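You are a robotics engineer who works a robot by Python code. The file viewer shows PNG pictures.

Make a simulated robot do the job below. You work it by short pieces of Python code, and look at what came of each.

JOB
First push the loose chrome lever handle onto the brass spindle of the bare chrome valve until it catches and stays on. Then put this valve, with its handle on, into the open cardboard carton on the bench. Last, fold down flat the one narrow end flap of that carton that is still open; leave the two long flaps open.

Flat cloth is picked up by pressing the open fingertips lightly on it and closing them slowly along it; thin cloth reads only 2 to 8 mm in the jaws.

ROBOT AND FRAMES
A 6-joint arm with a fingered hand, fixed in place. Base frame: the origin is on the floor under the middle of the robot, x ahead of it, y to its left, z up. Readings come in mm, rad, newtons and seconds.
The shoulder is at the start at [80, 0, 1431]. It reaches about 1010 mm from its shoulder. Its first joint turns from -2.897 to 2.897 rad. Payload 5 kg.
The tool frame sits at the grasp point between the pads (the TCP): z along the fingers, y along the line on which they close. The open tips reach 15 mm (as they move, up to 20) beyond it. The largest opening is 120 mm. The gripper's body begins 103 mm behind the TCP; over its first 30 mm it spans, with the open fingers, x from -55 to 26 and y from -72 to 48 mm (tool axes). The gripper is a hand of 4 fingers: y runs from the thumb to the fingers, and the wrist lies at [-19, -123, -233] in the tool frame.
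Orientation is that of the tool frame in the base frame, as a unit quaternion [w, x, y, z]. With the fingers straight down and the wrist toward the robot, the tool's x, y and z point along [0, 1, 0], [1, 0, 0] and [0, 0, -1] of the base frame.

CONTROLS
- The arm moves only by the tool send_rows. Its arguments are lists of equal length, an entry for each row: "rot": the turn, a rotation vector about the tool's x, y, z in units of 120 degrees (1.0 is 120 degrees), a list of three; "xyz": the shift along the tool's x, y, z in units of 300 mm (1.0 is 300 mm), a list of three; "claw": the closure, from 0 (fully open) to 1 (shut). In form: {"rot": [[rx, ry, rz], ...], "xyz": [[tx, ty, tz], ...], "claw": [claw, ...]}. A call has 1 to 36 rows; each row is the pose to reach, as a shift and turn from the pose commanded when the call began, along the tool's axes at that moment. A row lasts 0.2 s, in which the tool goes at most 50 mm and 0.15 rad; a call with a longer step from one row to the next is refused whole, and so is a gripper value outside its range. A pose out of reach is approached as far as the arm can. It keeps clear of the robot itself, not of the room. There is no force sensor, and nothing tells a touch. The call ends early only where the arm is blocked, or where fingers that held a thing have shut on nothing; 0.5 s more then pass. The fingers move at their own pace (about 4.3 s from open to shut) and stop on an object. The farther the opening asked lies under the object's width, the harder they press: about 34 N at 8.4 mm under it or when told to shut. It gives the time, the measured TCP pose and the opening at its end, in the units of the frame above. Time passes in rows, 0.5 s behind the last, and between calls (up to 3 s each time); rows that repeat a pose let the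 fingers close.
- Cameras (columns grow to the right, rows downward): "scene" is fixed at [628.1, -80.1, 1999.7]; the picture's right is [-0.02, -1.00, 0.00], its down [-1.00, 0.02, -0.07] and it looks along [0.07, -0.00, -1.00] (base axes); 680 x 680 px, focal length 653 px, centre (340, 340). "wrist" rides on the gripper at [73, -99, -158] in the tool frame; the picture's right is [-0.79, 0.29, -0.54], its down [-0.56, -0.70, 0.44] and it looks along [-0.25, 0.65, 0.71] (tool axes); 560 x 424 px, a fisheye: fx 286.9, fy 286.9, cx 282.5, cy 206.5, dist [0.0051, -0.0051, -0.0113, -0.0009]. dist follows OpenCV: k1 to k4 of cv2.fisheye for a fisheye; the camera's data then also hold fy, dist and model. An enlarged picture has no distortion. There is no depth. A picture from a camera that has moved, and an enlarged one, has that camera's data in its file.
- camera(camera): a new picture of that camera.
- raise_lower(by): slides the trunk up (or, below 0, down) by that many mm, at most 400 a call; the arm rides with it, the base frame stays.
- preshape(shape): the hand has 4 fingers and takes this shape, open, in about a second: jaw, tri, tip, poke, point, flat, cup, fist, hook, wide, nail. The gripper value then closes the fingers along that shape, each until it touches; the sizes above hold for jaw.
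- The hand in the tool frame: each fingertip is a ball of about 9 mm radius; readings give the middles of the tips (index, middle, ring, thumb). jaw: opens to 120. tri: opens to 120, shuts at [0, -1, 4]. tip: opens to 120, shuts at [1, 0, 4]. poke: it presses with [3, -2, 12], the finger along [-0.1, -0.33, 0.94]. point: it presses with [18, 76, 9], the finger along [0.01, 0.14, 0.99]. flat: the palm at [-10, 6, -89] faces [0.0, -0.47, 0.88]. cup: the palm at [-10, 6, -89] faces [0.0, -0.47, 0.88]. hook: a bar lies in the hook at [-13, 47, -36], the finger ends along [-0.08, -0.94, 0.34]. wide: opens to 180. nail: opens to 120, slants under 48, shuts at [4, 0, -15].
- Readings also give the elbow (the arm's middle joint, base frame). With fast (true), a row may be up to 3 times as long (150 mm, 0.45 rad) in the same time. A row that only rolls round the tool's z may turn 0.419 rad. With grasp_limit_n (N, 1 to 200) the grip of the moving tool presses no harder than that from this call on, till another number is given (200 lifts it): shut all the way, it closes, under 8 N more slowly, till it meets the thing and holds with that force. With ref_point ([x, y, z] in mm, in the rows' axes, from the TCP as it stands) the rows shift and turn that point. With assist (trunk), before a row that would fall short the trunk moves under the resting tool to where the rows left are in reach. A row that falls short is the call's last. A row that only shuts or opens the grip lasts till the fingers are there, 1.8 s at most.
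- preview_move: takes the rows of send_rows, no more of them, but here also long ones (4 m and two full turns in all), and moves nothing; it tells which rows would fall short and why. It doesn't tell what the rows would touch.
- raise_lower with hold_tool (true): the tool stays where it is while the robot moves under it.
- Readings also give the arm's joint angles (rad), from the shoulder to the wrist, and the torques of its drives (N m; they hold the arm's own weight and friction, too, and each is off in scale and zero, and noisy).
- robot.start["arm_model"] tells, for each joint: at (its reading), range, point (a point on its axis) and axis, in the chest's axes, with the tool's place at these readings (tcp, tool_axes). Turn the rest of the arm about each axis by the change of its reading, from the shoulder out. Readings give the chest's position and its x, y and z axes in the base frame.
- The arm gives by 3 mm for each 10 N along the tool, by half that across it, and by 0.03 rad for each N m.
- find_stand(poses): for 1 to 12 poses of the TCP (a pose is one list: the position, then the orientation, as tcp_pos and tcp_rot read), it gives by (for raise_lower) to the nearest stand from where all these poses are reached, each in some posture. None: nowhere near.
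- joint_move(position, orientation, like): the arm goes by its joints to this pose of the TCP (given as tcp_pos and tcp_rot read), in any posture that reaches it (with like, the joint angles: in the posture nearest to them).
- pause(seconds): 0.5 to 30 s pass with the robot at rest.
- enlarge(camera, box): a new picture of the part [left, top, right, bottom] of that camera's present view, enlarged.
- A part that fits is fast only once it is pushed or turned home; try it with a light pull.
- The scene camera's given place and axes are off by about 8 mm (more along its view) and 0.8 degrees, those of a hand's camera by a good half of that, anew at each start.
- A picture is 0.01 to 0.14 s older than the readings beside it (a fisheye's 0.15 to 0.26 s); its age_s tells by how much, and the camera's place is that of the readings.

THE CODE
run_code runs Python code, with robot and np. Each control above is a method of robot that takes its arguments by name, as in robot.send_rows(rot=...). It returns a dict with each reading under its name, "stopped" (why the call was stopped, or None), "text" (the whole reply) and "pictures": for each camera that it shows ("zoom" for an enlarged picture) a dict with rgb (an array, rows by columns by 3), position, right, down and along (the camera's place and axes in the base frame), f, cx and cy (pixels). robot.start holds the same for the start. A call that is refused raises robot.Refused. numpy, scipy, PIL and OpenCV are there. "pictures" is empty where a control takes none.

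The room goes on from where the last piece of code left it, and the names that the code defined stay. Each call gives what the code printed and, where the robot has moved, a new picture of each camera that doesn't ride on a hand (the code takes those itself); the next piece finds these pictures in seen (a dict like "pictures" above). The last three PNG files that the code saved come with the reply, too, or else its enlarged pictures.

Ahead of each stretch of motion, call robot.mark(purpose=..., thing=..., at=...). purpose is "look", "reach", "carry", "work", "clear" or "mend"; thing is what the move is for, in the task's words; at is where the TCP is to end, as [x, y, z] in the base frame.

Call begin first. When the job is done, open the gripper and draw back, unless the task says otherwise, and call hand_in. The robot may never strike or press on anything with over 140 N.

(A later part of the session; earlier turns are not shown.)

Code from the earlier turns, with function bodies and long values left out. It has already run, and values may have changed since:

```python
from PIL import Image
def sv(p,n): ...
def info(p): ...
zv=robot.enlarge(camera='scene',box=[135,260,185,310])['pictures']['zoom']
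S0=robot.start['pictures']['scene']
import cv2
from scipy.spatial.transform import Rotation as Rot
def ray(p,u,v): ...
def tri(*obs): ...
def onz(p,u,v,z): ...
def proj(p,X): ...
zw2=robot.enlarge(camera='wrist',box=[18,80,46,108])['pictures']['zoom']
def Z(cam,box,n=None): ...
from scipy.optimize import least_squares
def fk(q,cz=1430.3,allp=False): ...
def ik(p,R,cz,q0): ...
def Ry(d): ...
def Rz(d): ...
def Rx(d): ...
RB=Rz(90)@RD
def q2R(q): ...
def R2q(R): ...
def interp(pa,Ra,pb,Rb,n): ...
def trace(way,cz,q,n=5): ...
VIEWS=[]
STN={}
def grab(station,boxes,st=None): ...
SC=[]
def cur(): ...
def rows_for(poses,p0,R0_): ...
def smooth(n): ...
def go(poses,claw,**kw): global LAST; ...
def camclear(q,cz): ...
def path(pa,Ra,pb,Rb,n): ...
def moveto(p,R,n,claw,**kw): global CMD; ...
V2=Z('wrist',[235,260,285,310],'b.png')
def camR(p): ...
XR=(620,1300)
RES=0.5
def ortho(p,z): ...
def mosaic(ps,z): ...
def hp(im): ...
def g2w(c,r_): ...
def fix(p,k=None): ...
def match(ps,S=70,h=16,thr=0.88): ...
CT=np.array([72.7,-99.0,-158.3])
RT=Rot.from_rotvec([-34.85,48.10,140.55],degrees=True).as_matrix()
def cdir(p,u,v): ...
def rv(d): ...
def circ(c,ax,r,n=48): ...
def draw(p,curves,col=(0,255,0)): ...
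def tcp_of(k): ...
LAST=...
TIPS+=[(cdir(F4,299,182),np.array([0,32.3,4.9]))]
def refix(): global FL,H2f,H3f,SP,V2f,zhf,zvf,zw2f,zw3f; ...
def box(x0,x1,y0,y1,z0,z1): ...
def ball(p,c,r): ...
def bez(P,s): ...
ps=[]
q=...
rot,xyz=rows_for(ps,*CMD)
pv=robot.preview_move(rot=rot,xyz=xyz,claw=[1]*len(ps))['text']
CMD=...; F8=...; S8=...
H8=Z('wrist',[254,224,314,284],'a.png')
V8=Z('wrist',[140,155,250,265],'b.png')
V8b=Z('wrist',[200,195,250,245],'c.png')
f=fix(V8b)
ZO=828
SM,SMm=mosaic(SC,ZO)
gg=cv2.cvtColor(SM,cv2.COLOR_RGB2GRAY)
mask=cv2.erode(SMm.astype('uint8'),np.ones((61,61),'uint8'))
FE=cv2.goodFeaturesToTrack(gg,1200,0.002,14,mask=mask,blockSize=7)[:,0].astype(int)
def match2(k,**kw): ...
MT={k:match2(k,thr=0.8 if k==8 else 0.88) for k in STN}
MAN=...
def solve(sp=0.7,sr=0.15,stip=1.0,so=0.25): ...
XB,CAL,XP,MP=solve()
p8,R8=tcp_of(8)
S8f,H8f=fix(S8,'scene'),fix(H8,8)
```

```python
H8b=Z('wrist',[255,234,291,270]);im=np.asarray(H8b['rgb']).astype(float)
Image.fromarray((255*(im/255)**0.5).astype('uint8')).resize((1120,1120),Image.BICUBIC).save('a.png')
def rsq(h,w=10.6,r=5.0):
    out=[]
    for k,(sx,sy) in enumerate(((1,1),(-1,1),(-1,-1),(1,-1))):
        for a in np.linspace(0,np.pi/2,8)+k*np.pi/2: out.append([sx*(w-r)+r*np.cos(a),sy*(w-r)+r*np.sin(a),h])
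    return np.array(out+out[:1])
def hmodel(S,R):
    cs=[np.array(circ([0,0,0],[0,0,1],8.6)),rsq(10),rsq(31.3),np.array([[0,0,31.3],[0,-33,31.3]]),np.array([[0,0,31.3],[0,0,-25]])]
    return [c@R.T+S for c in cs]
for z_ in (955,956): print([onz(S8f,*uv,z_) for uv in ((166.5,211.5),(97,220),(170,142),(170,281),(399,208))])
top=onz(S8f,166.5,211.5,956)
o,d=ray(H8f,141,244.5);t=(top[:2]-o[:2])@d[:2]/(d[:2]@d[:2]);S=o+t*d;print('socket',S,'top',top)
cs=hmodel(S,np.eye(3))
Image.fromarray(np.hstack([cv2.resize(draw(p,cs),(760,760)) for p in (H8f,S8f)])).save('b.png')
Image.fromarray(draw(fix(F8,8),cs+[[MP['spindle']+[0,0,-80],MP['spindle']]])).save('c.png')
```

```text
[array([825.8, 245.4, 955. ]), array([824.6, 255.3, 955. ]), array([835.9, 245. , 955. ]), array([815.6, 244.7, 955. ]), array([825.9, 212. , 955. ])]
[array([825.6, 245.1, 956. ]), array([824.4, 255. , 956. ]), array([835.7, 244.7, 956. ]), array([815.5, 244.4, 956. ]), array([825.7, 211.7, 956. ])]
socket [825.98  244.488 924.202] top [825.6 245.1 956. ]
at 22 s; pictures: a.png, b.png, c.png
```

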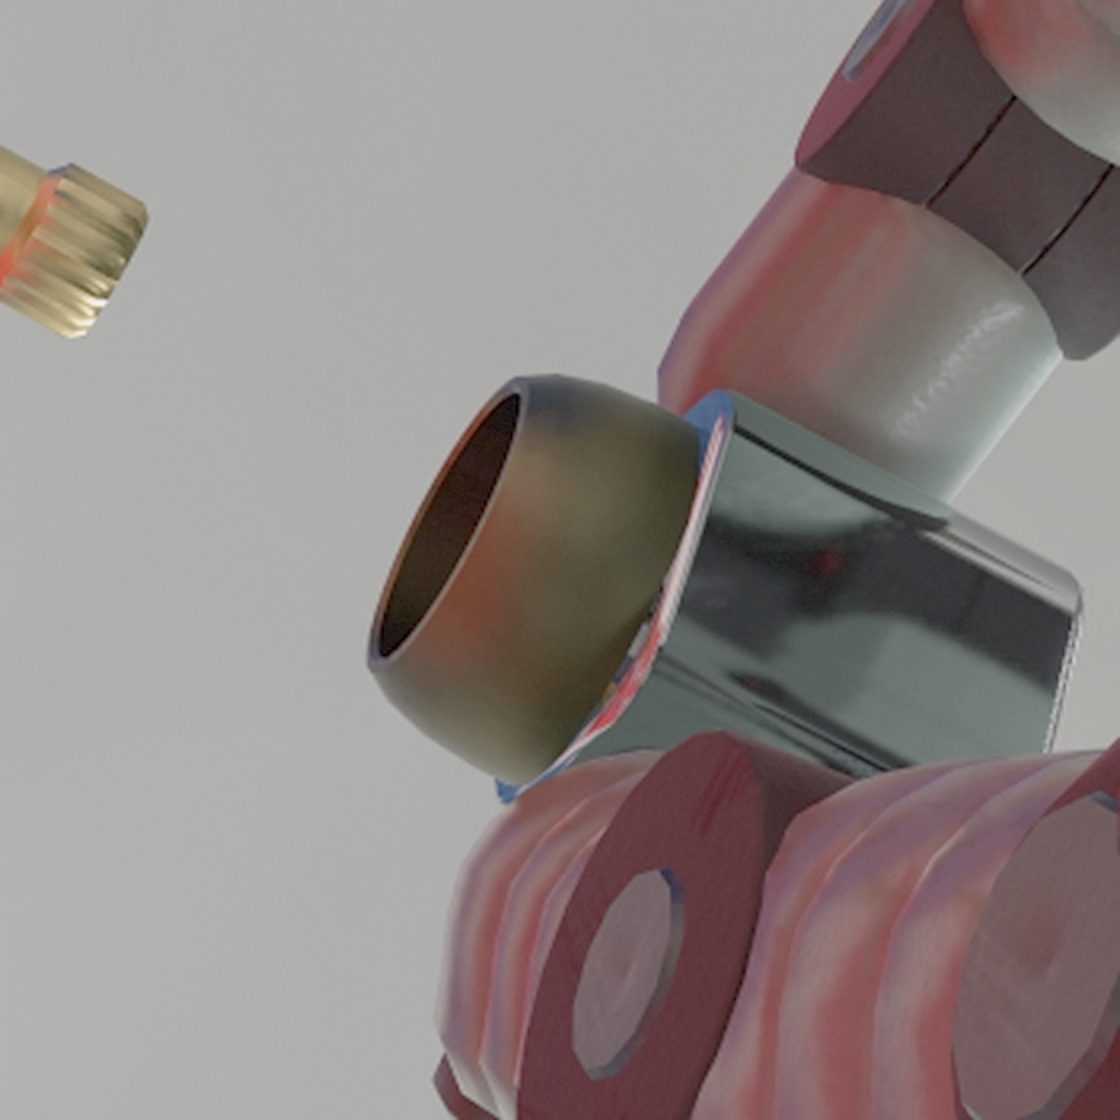

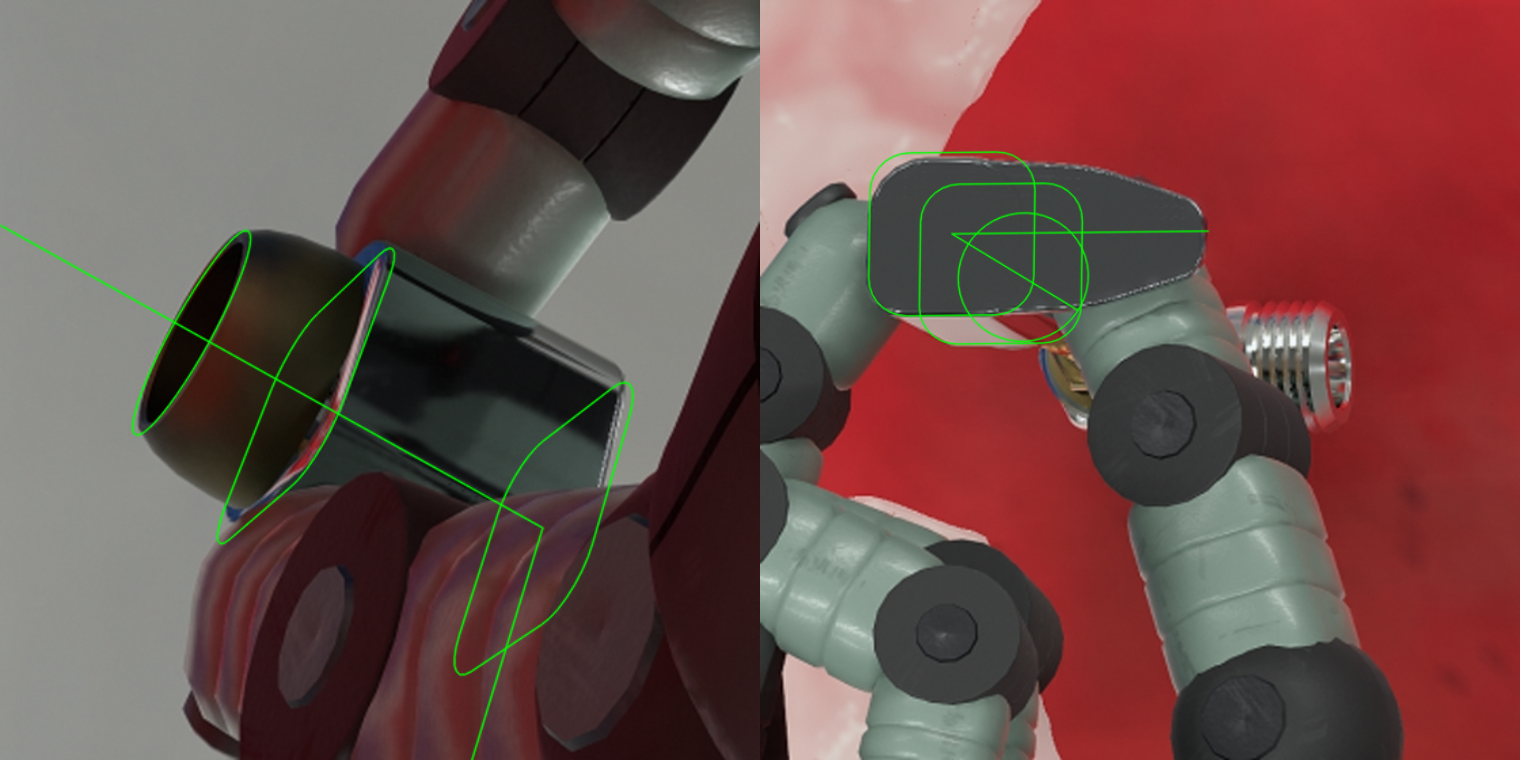

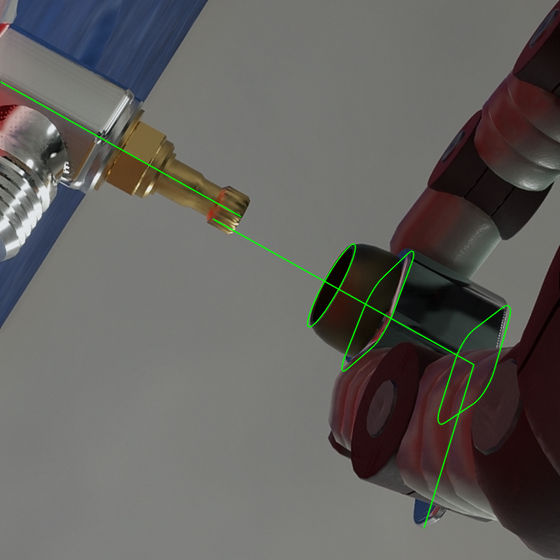

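```python
def nudge(d,rot=(0,0,0),about=None,n=3,claw=1.0,**kw):
    dR=rv(np.array(rot,float));p=CMD[0].copy()
    if about is not None: p=np.array(about)+dR@(p-np.array(about))
    return moveto(p+np.array(d,float),dR@CMD[1],n,claw,**kw)
r=nudge([-2.5,1.2,-19],rot=(0.8,0.5,0),about=[825,245,939],n=4)
def look(k):
    grab(k,[],LAST)
    a=Z('wrist',[232,205,302,275]);b=Z('scene',[125,255,185,315],'b.png')
    im=np.asarray(a['rgb']).astype(float)
    Image.fromarray((255*(im/255)**0.6).astype('uint8')).resize((1120,1120),Image.BICUBIC).save('a.png')
    return a,b
H9,S9=look(9)
```

```text
time_s: 23.3
tcp_pos: [817.5, 244.0, 923.9]
tcp_rot: [0.653, 0.005, 0.757, 0.006]
gripper_width: 22.2
shape: tip
fingertips: [[0.5, 19.4, 4.0], [-11.0, -3.2, -69.3], [-33.1, -5.8, -77.9], [0.6, -15.9, 3.0]]
joint angles: [-0.23, 0.469, 0.0, 1.682, 0.607, -0.799, -1.97]
joint torques: [0.51, 24.87, 0.58, 11.56, 0.89, 2.14, 0.02]
elbow: [292.1, 49.2, 821.4]
joints allow a turn about the tool's z of: [0.698, -1.92]
trunk travel left (down, up): [-447.0, 393.0]
chest position: [0.9, -0.9, 1166.6]
chest axes: [[1.0, 0.0, -0.0002], [0.0, 1.0, 0.0001], [0.0002, -0.0001, 1.0]] 
stopped: None
at 23 s; pictures: scene, b.png, a.png
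```

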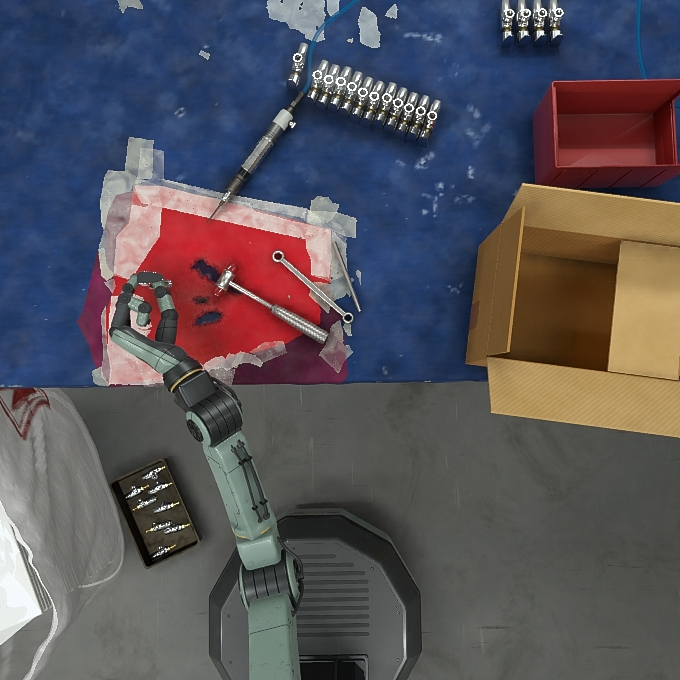

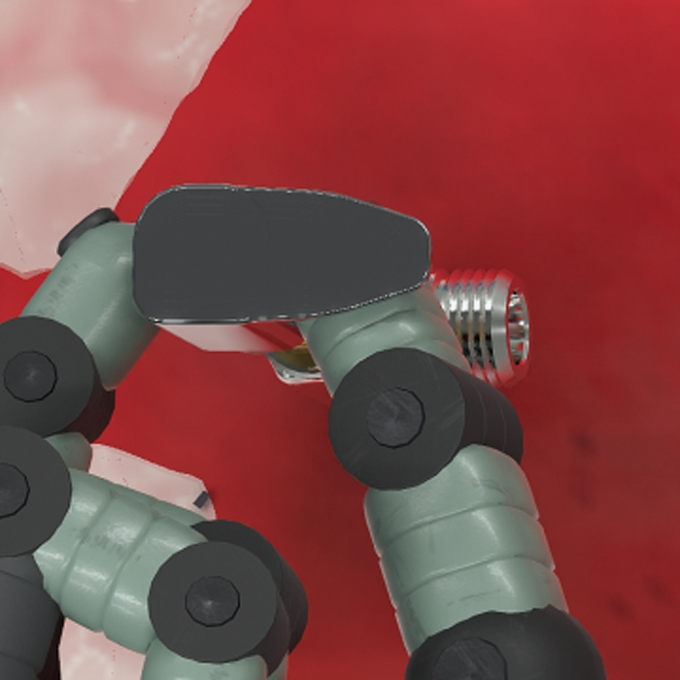

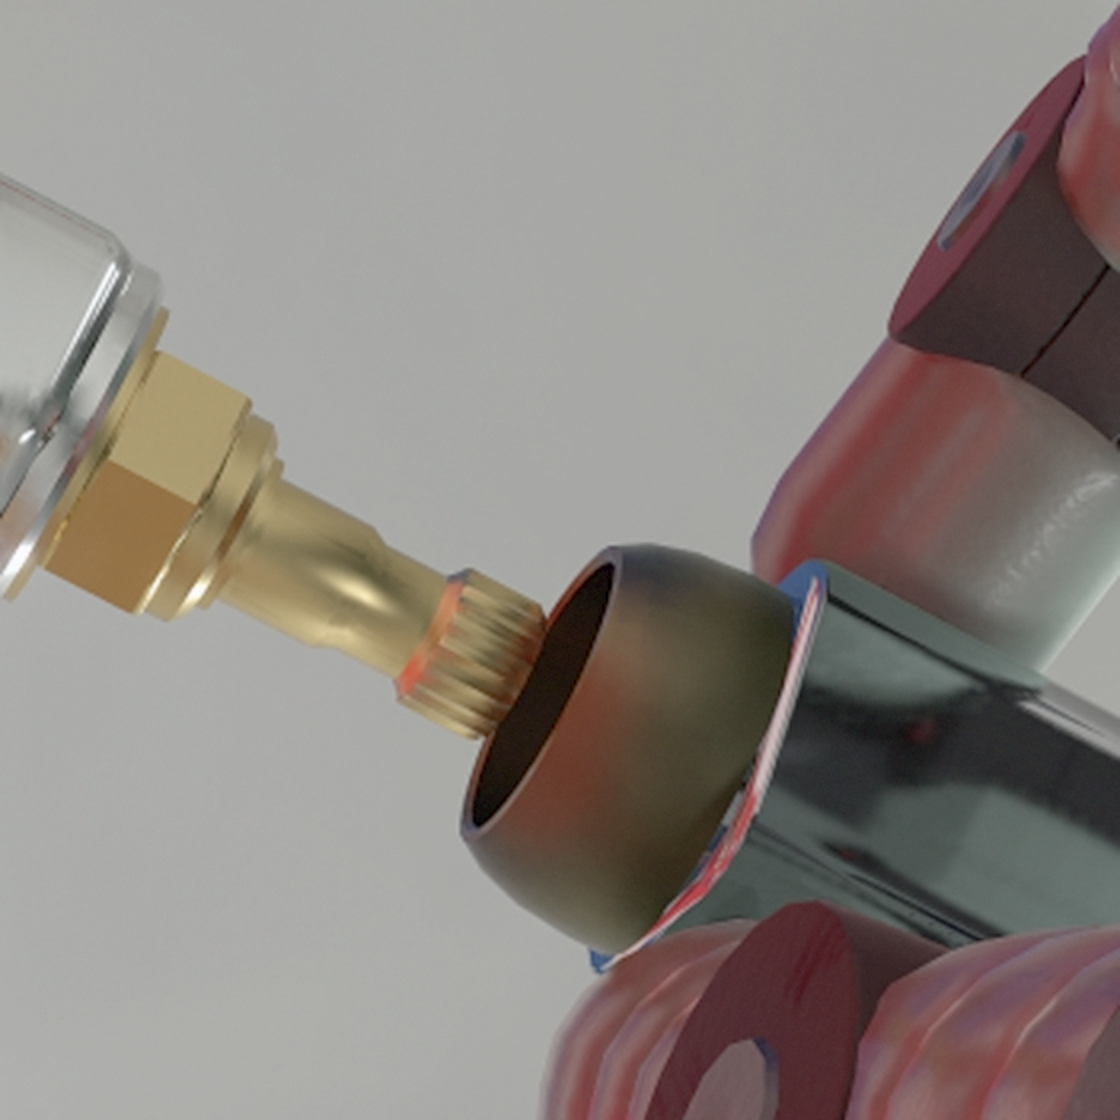

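```python
H9f=fix(H9);S9f=fix(S9,'scene');SPN=MP['spindle']
def at_axis(p,u,v,c):
    o,d=ray(p,u,v);t=(np.array(c)[:2]-o[:2])@d[:2]/(d[:2]@d[:2]);return o+t*d
a=at_axis(H9f,517/2,676/2,SPN);b=at_axis(H9f,543/2,695/2,SPN);c=at_axis(H9f,88/2,455/2,SPN)
print(a,b,c,'socket-spindle',b-a)
ztop=SPN[2]+(b-a)[2]+31.3
print([onz(S9f,*uv,ztop) for uv in ((202,254),(431,254))], onz(fix(zv,'scene'),181,278,SPN[2]))
```

```text
[823.704 245.788 904.233] [823.823 245.598 905.879] [823.911 245.455 879.794] socket-spindle [ 0.118 -0.19   1.646]
[array([822.9, 245.8, 936.2]), array([822.6, 212.4, 936.2])] [823.6 246.3 903.3]
at 23 s; pictures: none, as the robot has not moved
```

```python
robot.mark(purpose='work',thing='push the handle onto the brass spindle',at=[818,245,897])
r=nudge([0.5,0.5,-21],n=6)
H10,S10=look(10)
```

```text
time_s: 25.0
tcp_pos: [817.8, 243.4, 907.6]
tcp_rot: [0.656, 0.005, 0.755, 0.005]
gripper_width: 22.2
shape: tip
fingertips: [[0.5, 19.4, 4.0], [-11.0, -3.2, -69.3], [-33.1, -5.8, -77.9], [-3.3, -16.0, 2.3]]
joint angles: [-0.232, 0.45, 0.0, 1.655, 0.635, -0.754, -2.012]
joint torques: [0.38, 18.4, 0.76, 7.21, 0.33, 0.42, 0.35]
elbow: [289.1, 49.5, 819.4]
joints allow a turn about the tool's z of: [0.698, -1.92]
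trunk travel left (down, up): [-447.0, 393.0]
chest position: [-0.0, -0.9, 1166.6]
chest axes: [[1.0, 0.0001, 0.0007], [-0.0001, 1.0, 0.0001], [-0.0007, -0.0001, 1.0]] 
stopped: None
at 25 s; pictures: scene, b.png, a.png
```

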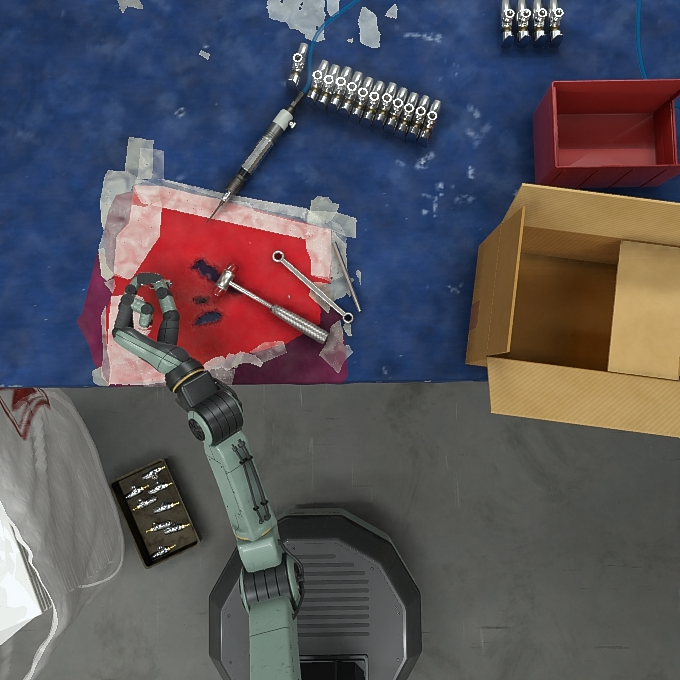

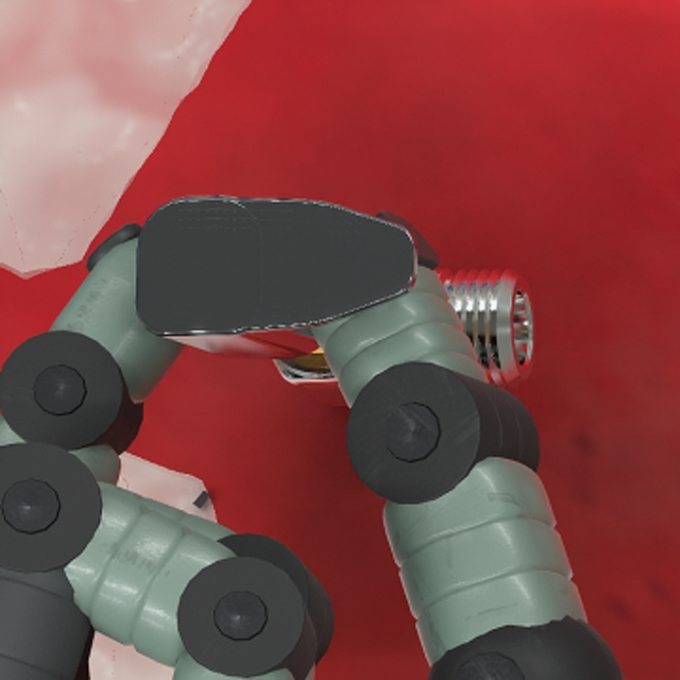

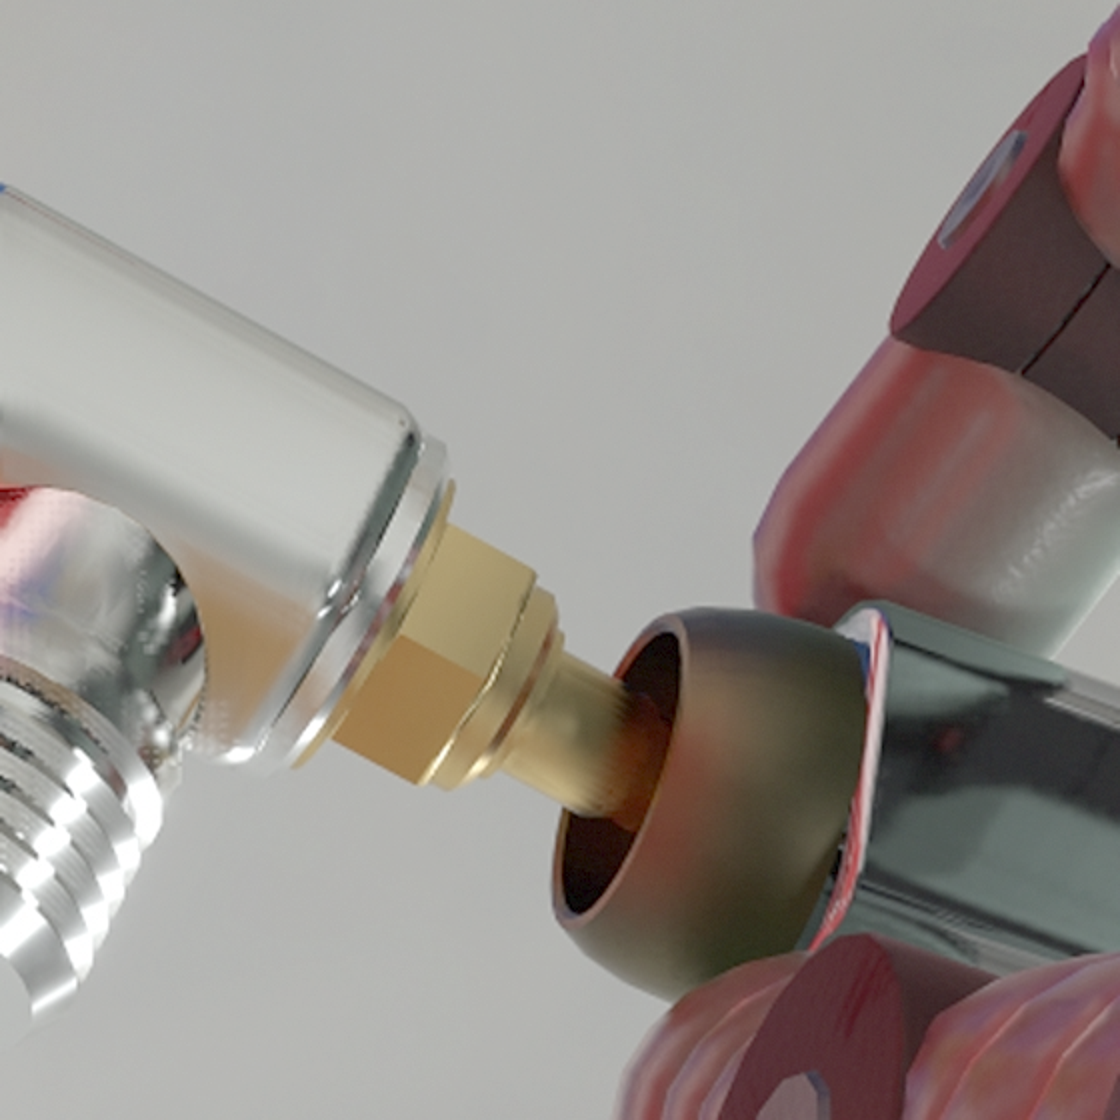

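```python
V10=Z('wrist',[150,160,300,310])
SV10=Z('scene',[135,260,185,310])
robot.mark(purpose='mend',thing='handle on the brass spindle',at=[818,245,912])
r=nudge([0,0.5,10],n=3)
H11,S11=look(11)
V11=Z('wrist',[150,160,300,310]);Image.fromarray(np.hstack([V10['rgb'],V11['rgb']]).astype('uint8')).save('c.png')
```

```text
time_s: 26.0
tcp_pos: [818.1, 246.1, 912.7]
tcp_rot: [0.653, 0.003, 0.757, 0.005]
gripper_width: 21.1
shape: tip
fingertips: [[0.5, 19.4, 4.0], [-11.0, -3.2, -69.3], [-33.1, -5.8, -77.9], [2.1, -15.5, 3.0]]
joint angles: [-0.234, 0.459, 0.0, 1.662, 0.618, -0.773, -1.991]
joint torques: [0.42, 24.85, 1.01, 11.07, 0.8, 1.9, 0.07]
elbow: [289.0, 50.4, 818.1]
joints allow a turn about the tool's z of: [0.698, -1.92]
trunk travel left (down, up): [-447.0, 393.0]
chest position: [0.9, -0.7, 1166.5]
chest axes: [[1.0, -0.0001, -0.0002], [0.0001, 1.0, -0.0001], [0.0002, 0.0001, 1.0]] 
stopped: None
at 26 s; pictures: scene, b.png, a.png, c.png
```

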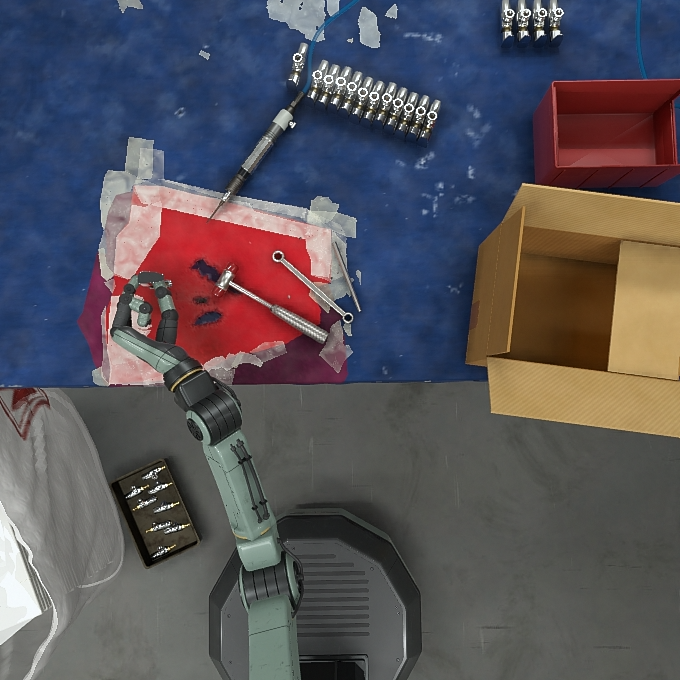

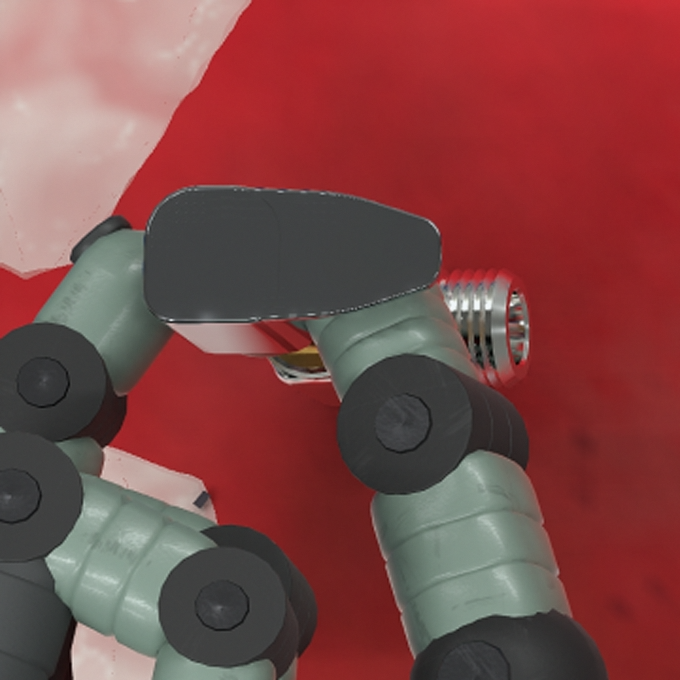

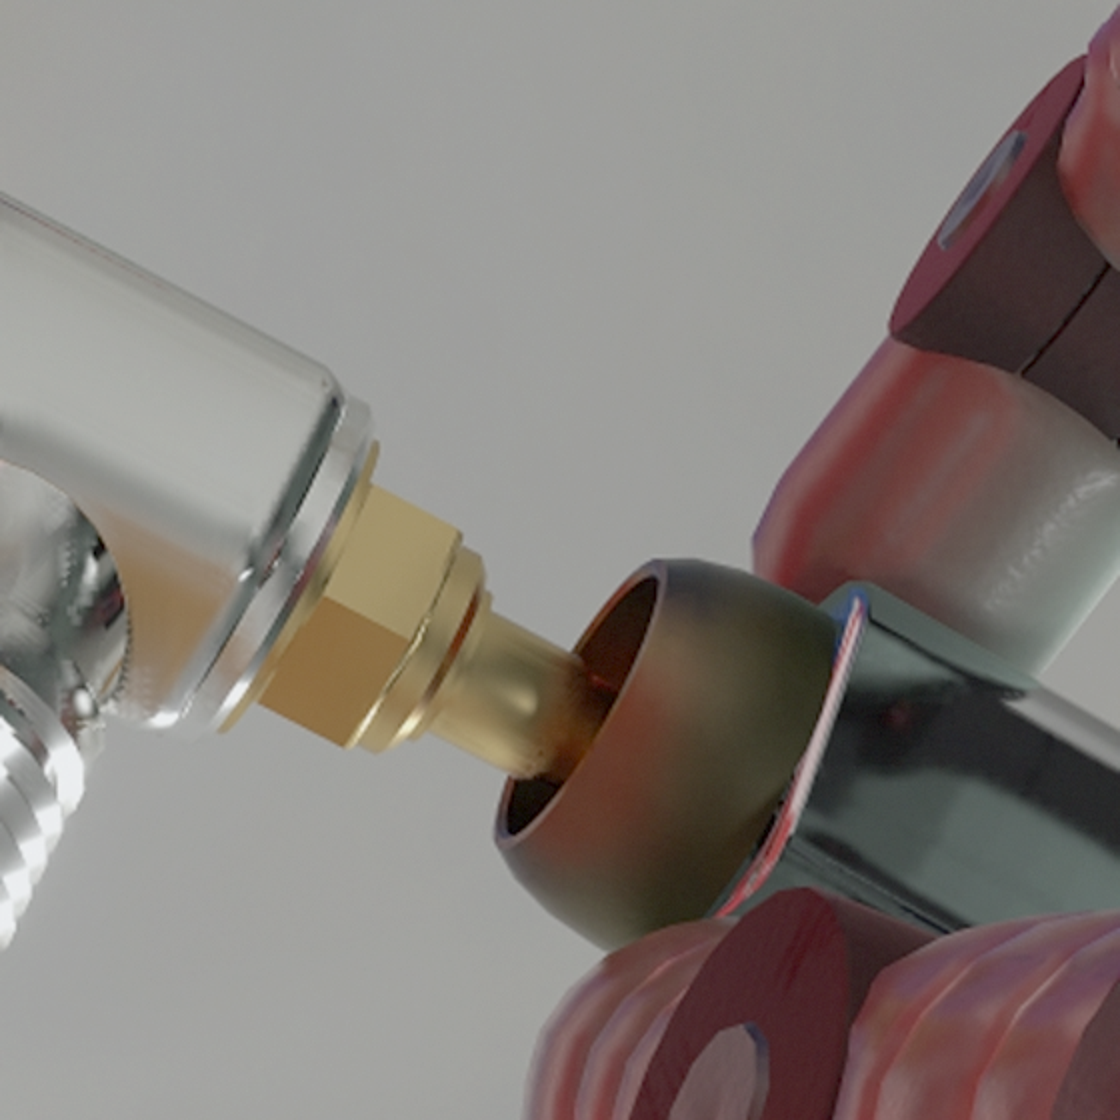

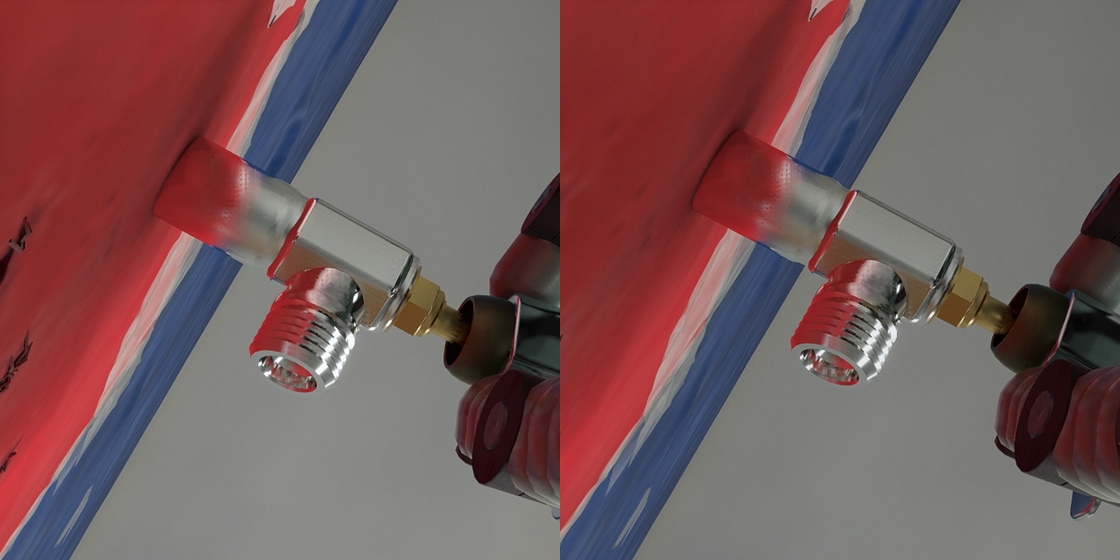

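```python
from scipy.ndimage import map_coordinates,gaussian_filter
def edgepts(p,pts,nrm,rng=4,sign=1):
    g=gaussian_filter((np.asarray(p['rgb']).astype(float).mean(2)/255)**0.6,0.8);out=[]
    ts=np.arange(-rng,rng+.01,0.1)
    for a,n in zip(pts,nrm):
        v=map_coordinates(g,[a[1]-0.5+ts*n[1],a[0]-0.5+ts*n[0]],order=3);d=np.gradient(v)
        d=np.abs(d) if sign==0 else d*sign
        out.append(a+ts[np.argmax(d)]*n)
    return np.array(out)
def rimfit(p,e1,e2,minor,skip=True,show=None):
    e1=np.array(e1)/2;e2=np.array(e2)/2;c=(e1+e2)/2;u=(e1-e2)/2;v=np.array([-u[1],u[0]]);v=v/np.linalg.norm(v)*minor/4
    if v[0]<0:v=-v
    an=np.linspace(0,2*np.pi,90,endpoint=False)
    if skip: an=an[np.sin(an)>-0.6]
    P=c+np.outer(np.cos(an),u)+np.outer(np.sin(an),v)
    N=np.outer(np.cos(an),u/(u@u))+np.outer(np.sin(an),v/(v@v));N/=np.linalg.norm(N,axis=1)[:,None]
    E=edgepts(p,P,N,4)
    c0=at_axis(p,*c,SPN);o,d=ray(p,*c);dist=np.linalg.norm(c0-o)
    def mod(x):
        o,d=ray(p,x[0],x[1]);return o+d*dist,np.array([x[2],x[3],1]),x[4]
    def f(x):
        C=np.array([proj(p,y) for y in circ(*mod(x),n=200)]);A=C[:-1];B=C[1:]-A
        t=np.clip(np.einsum('nmk,mk->nm',E[:,None]-A,B)/(B*B).sum(1),0,1)
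        return np.linalg.norm(E[:,None]-A-t[...,None]*B,axis=2).min(1)
    s=least_squares(f,[c[0],c[1],0.001,0.001,7.5],loss='soft_l1',f_scale=0.4,x_scale=[1,1,.01,.01,.1])
    C,n,r_=mod(s.x);print('rim',C,'tilt deg',np.degrees(n[:2]),'r',round(r_,3),'res',np.median(s.fun).round(2))
    im=draw(dict(p,rgb=255*(np.asarray(p['rgb'])/255)**0.6),[circ(C,n,r_)])
    return C,n/np.linalg.norm(n),im
def shaft(p,a1,a2,b1,b2):
    out=[]
    for s in np.linspace(0.1,0.9,9):
        a=(np.array(a1)*(1-s)+np.array(a2)*s)/2;b=(np.array(b1)*(1-s)+np.array(b2)*s)/2;n=(a-b)/np.linalg.norm(a-b)
        q=dict(p,rgb=np.repeat(np.asarray(p['rgb'])[...,2:],3,2))
        E=edgepts(q,[a,b],[n,-n],4);out.append(at_axis(p,*E.mean(0),SPN))
    return np.mean(out,0)
H10f,H11f=fix(H10),fix(H11)
c9,n9,i9=rimfit(H9f,(610,563),(477,827),55);s9=shaft(H9f,(285,480),(365,522),(220,600),(300,642));print(s9,c9-s9)
c10,n10,i10=rimfit(H10f,(670,632),(572,912),75);s10=shaft(H10f,(565,652),(610,676),(502,771),(547,795));print(s10,c10-s10)
c11,n11,i11=rimfit(H11f,(655,574),(511,836),62);s11=shaft(H11f,(492,612),(560,648),(428,731),(496,767));print(s11,c11-s11)
Image.fromarray(np.hstack([cv2.resize(i[250:490,200:440],(600,600)) for i in (i9,i10,i11)])).save('a.png')
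fl11=at_axis(H11f,150,293.2,SPN);dep=24.45-(c11-fl11)[2];print('depth',dep)
print('top',onz(fix(S11,'scene'),212.5,254,SPN[2]-dep+31.0),'spindle',onz(fix(zv,'scene'),181,278,SPN[2]))
Image.fromarray(np.asarray(zv['rgb']).astype('uint8')[228:328,131:231]).resize((800,800),Image.BICUBIC).save('b.png')
Image.fromarray(np.asarray(S11['rgb']).astype('uint8')[154:354,112:312]).resize((800,800),Image.BICUBIC).save('c.png')
```

```text
rim [823.804 245.659 905.811] tilt deg [-0.371  0.779] r 7.408 res 0.22
[823.838 245.573 891.35 ] [-0.034  0.086 14.461]
rim [824.296 244.816 894.714] tilt deg [-2.039  9.265] r 7.438 res 0.19
[824.013 245.281 890.565] [ 0.282 -0.465  4.149]
rim [823.285 246.537 895.829] tilt deg [ 1.982 -0.675] r 7.391 res 0.23
[823.971 245.347 891.659] [-0.686  1.19   4.17 ]
depth 9.191130872801363
top [825.  247.6 925.1] spindle [823.6 246.3 903.3]
at 26 s; pictures: a.png, b.png, c.png
```

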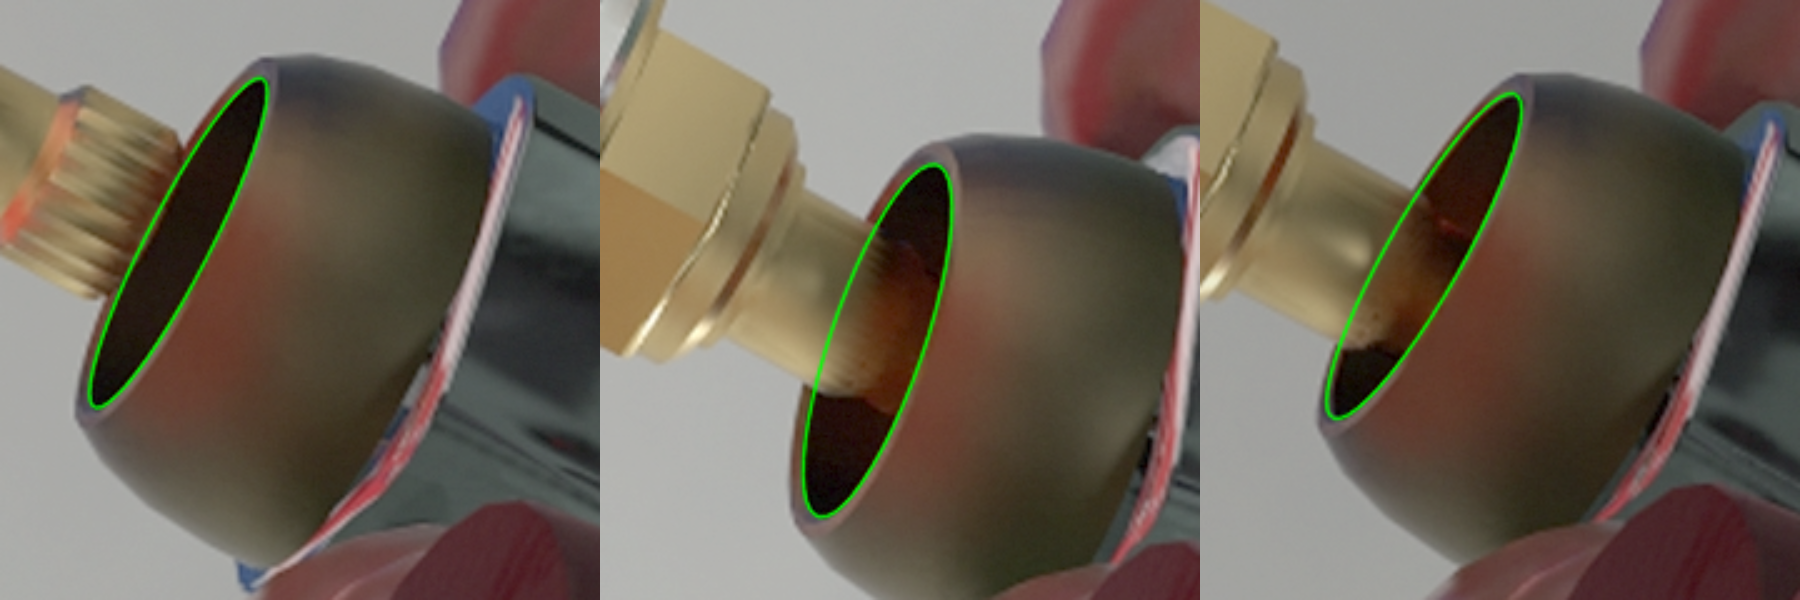

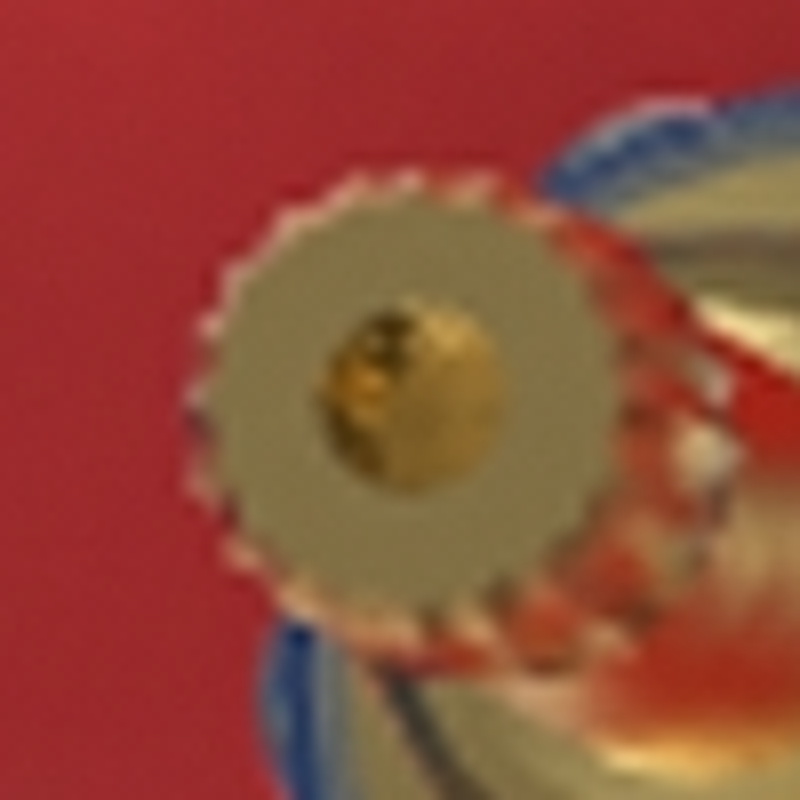

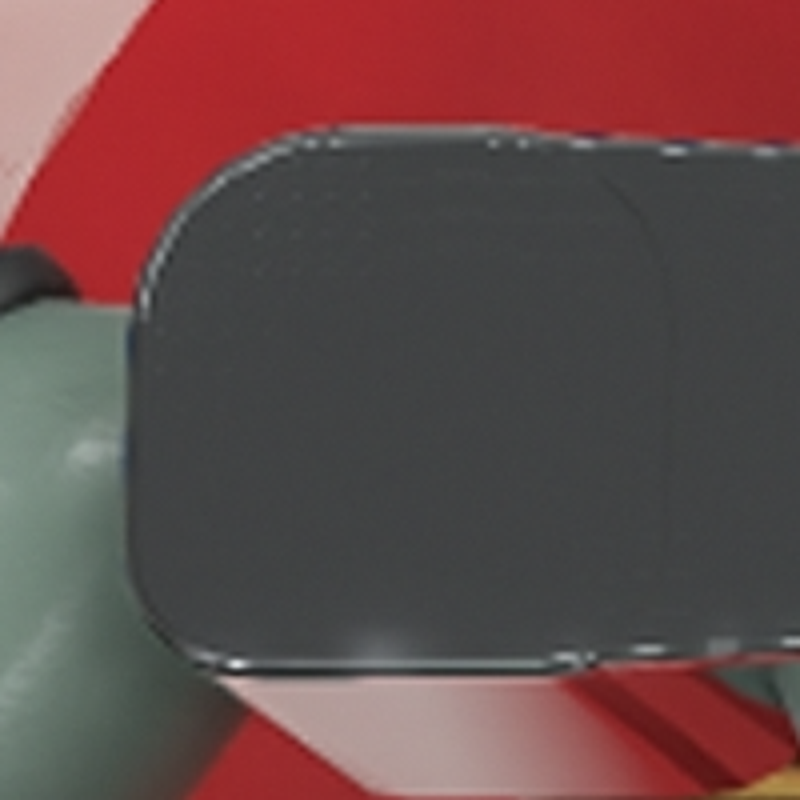

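```python
SPN=np.array([823.55,246.1,903.3])
def shiftof(a,b,box,S=60):
    A=np.asarray(a['rgb']).astype('float32');B=np.asarray(b['rgb']).astype('float32')
    x0,y0,x1,y1=box;t=A[y0:y1,x0:x1];X0,Y0=max(0,x0-S),max(0,y0-S)
    s=cv2.matchTemplate(B[Y0:y1+S,X0:x1+S],t,cv2.TM_CCOEFF_NORMED);_,mx,_,(x,y)=cv2.minMaxLoc(s)
    dx=0.5*(s[y,x-1]-s[y,x+1])/(s[y,x-1]-2*s[y,x]+s[y,x+1]);dy=0.5*(s[y-1,x]-s[y+1,x])/(s[y-1,x]-2*s[y,x]+s[y+1,x])
    return np.array([X0+x+dx-x0,Y0+y+dy-y0]),mx
def measure(k):
    H,S=look(k);Hf=fix(H)
    dv,m1=shiftof(H11,H,(105,205,240,380),170);dh,m2=shiftof(H11,H,(300,270,440,440));ds,m3=shiftof(S11,S,(138,178,300,330));do,m4=shiftof(S11,S,(490,262,540,392),30)
    print('match',np.round([m1,m2,m3,m4],2),'handle in hand px',dh,'valve outlet px',do)
    c,n,im=rimfit(Hf,np.array([655,574])+2*dh,np.array([511,836])+2*dh,62)
    fl=at_axis(Hf,150+dv[0],293.2+dv[1],SPN);dep=24.45-(c-fl)[2]
    top=onz(fix(S,'scene'),212.7+ds[0],254+ds[1],SPN[2]-dep+31.0)
    print('depth',round(dep,2),'rim-flange lateral',(c-fl)[:2]-(s11-fl11)[:2],'bore offset',(top-21.3*n-SPN)[:2],'top offset',(top-SPN)[:2])
    return H,S
r=nudge([-0.4,-1.4,-0.3],rot=(-0.6,-1.5,0),about=[823.5,246,903],n=2)
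H12,S12=measure(12)
```

```text
time_s: 26.8
tcp_pos: [818.9, 244.5, 912.6]
tcp_rot: [0.662, 0.002, 0.75, 0.004]
gripper_width: 21.1
shape: tip
fingertips: [[0.5, 19.4, 4.0], [-11.0, -3.2, -69.3], [-33.1, -5.8, -77.9], [2.1, -15.5, 3.0]]
joint angles: [-0.232, 0.452, 0.0, 1.658, 0.635, -0.75, -2.026]
joint torques: [-0.12, 25.27, 0.69, 10.97, 0.72, 2.01, 0.08]
elbow: [286.9, 50.8, 818.8]
joints allow a turn about the tool's z of: [0.698, -1.92]
trunk travel left (down, up): [-447.0, 393.0]
chest position: [0.9, -0.7, 1166.6]
chest axes: [[1.0, 0.0, -0.0001], [0.0, 1.0, 0.0], [0.0001, 0.0, 1.0]] 
stopped: None
match [0.94 0.98 0.94 0.99] handle in hand px [-0.349 -2.284] valve outlet px [ 0.004 -0.022]
rim [823.505 246.216 896.483] tilt deg [-0.195 -1.535] r 7.355 res 0.24
depth 9.17 rim-flange lateral [-0.09   0.188] bore offset [1.422 0.77 ] top offset [1.35 0.2 ]
at 27 s; pictures: scene, b.png, a.png
```

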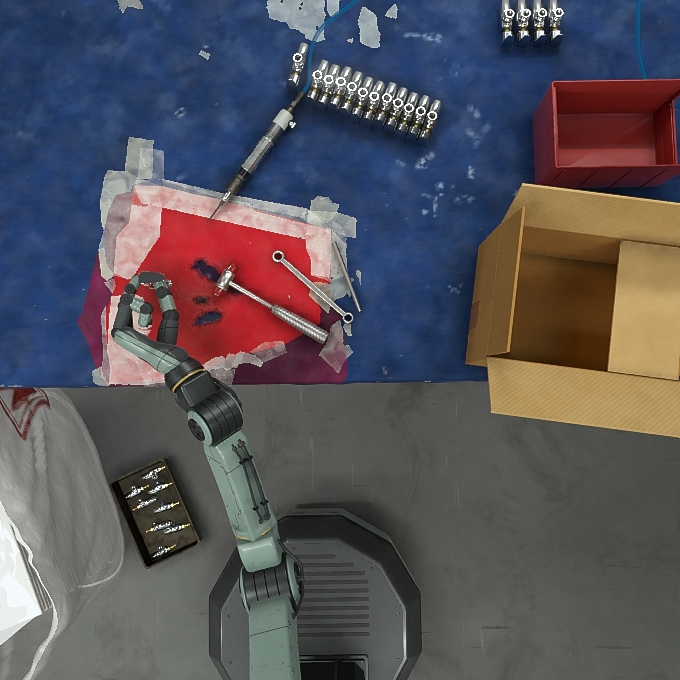

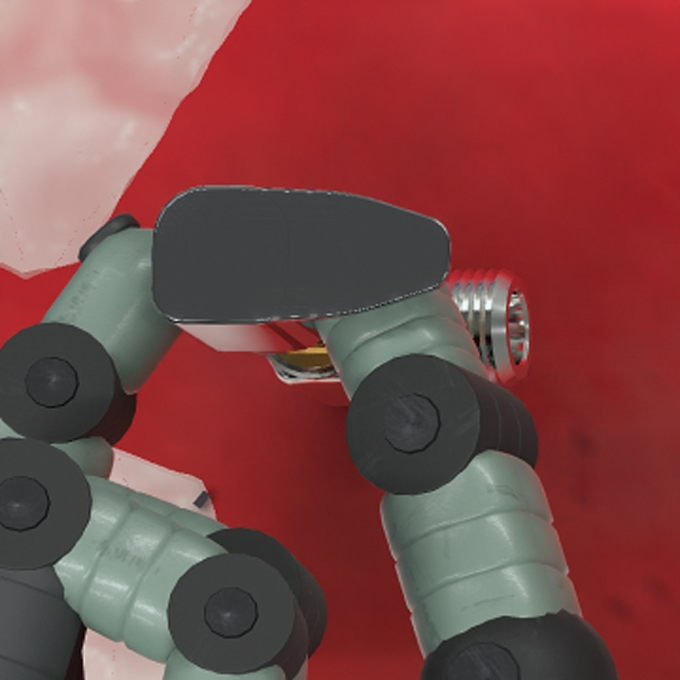

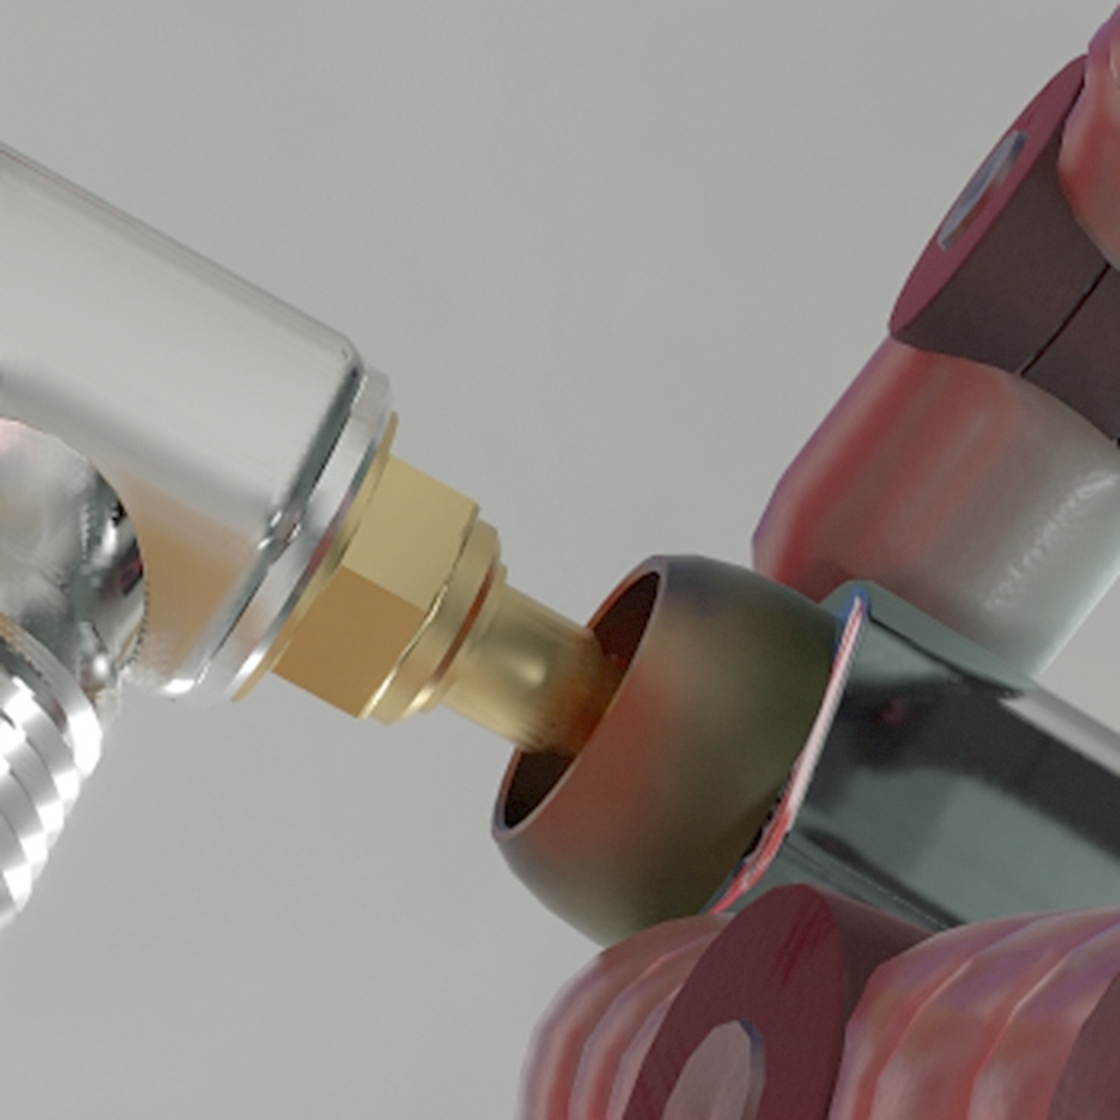

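```python
r=nudge([-1.3,-0.55,-0.7],n=1)
H13,S13=measure(13)
```

```text
time_s: 27.5
tcp_pos: [817.4, 243.9, 912.2]
tcp_rot: [0.662, 0.002, 0.75, 0.004]
gripper_width: 18.9
shape: tip
fingertips: [[1.4, 18.8, 5.6], [-11.0, -3.2, -69.3], [-33.1, -5.8, -77.9], [1.3, -15.7, 3.1]]
joint angles: [-0.232, 0.447, 0.0, 1.667, 0.634, -0.754, -2.025]
joint torques: [0.53, 24.16, 0.65, 10.88, 0.87, 2.08, -0.03]
elbow: [282.8, 50.6, 818.1]
joints allow a turn about the tool's z of: [0.698, -1.92]
trunk travel left (down, up): [-447.0, 393.0]
chest position: [0.8, -0.7, 1166.6]
chest axes: [[1.0, 0.0, -0.0001], [0.0, 1.0, 0.0], [0.0001, 0.0, 1.0]] 
stopped: None
match [0.94 0.98 0.92 0.98] handle in hand px [-1.    -2.032] valve outlet px [-0.307 -0.839]
rim [822.752 247.407 896.342] tilt deg [-0.27 -1.3 ] r 7.384 res 0.23
depth 8.9 rim-flange lateral [-0.435  0.727] bore offset [-0.35   0.483] top offset [-0.45  0.  ]
at 27 s; pictures: scene, b.png, a.png
```

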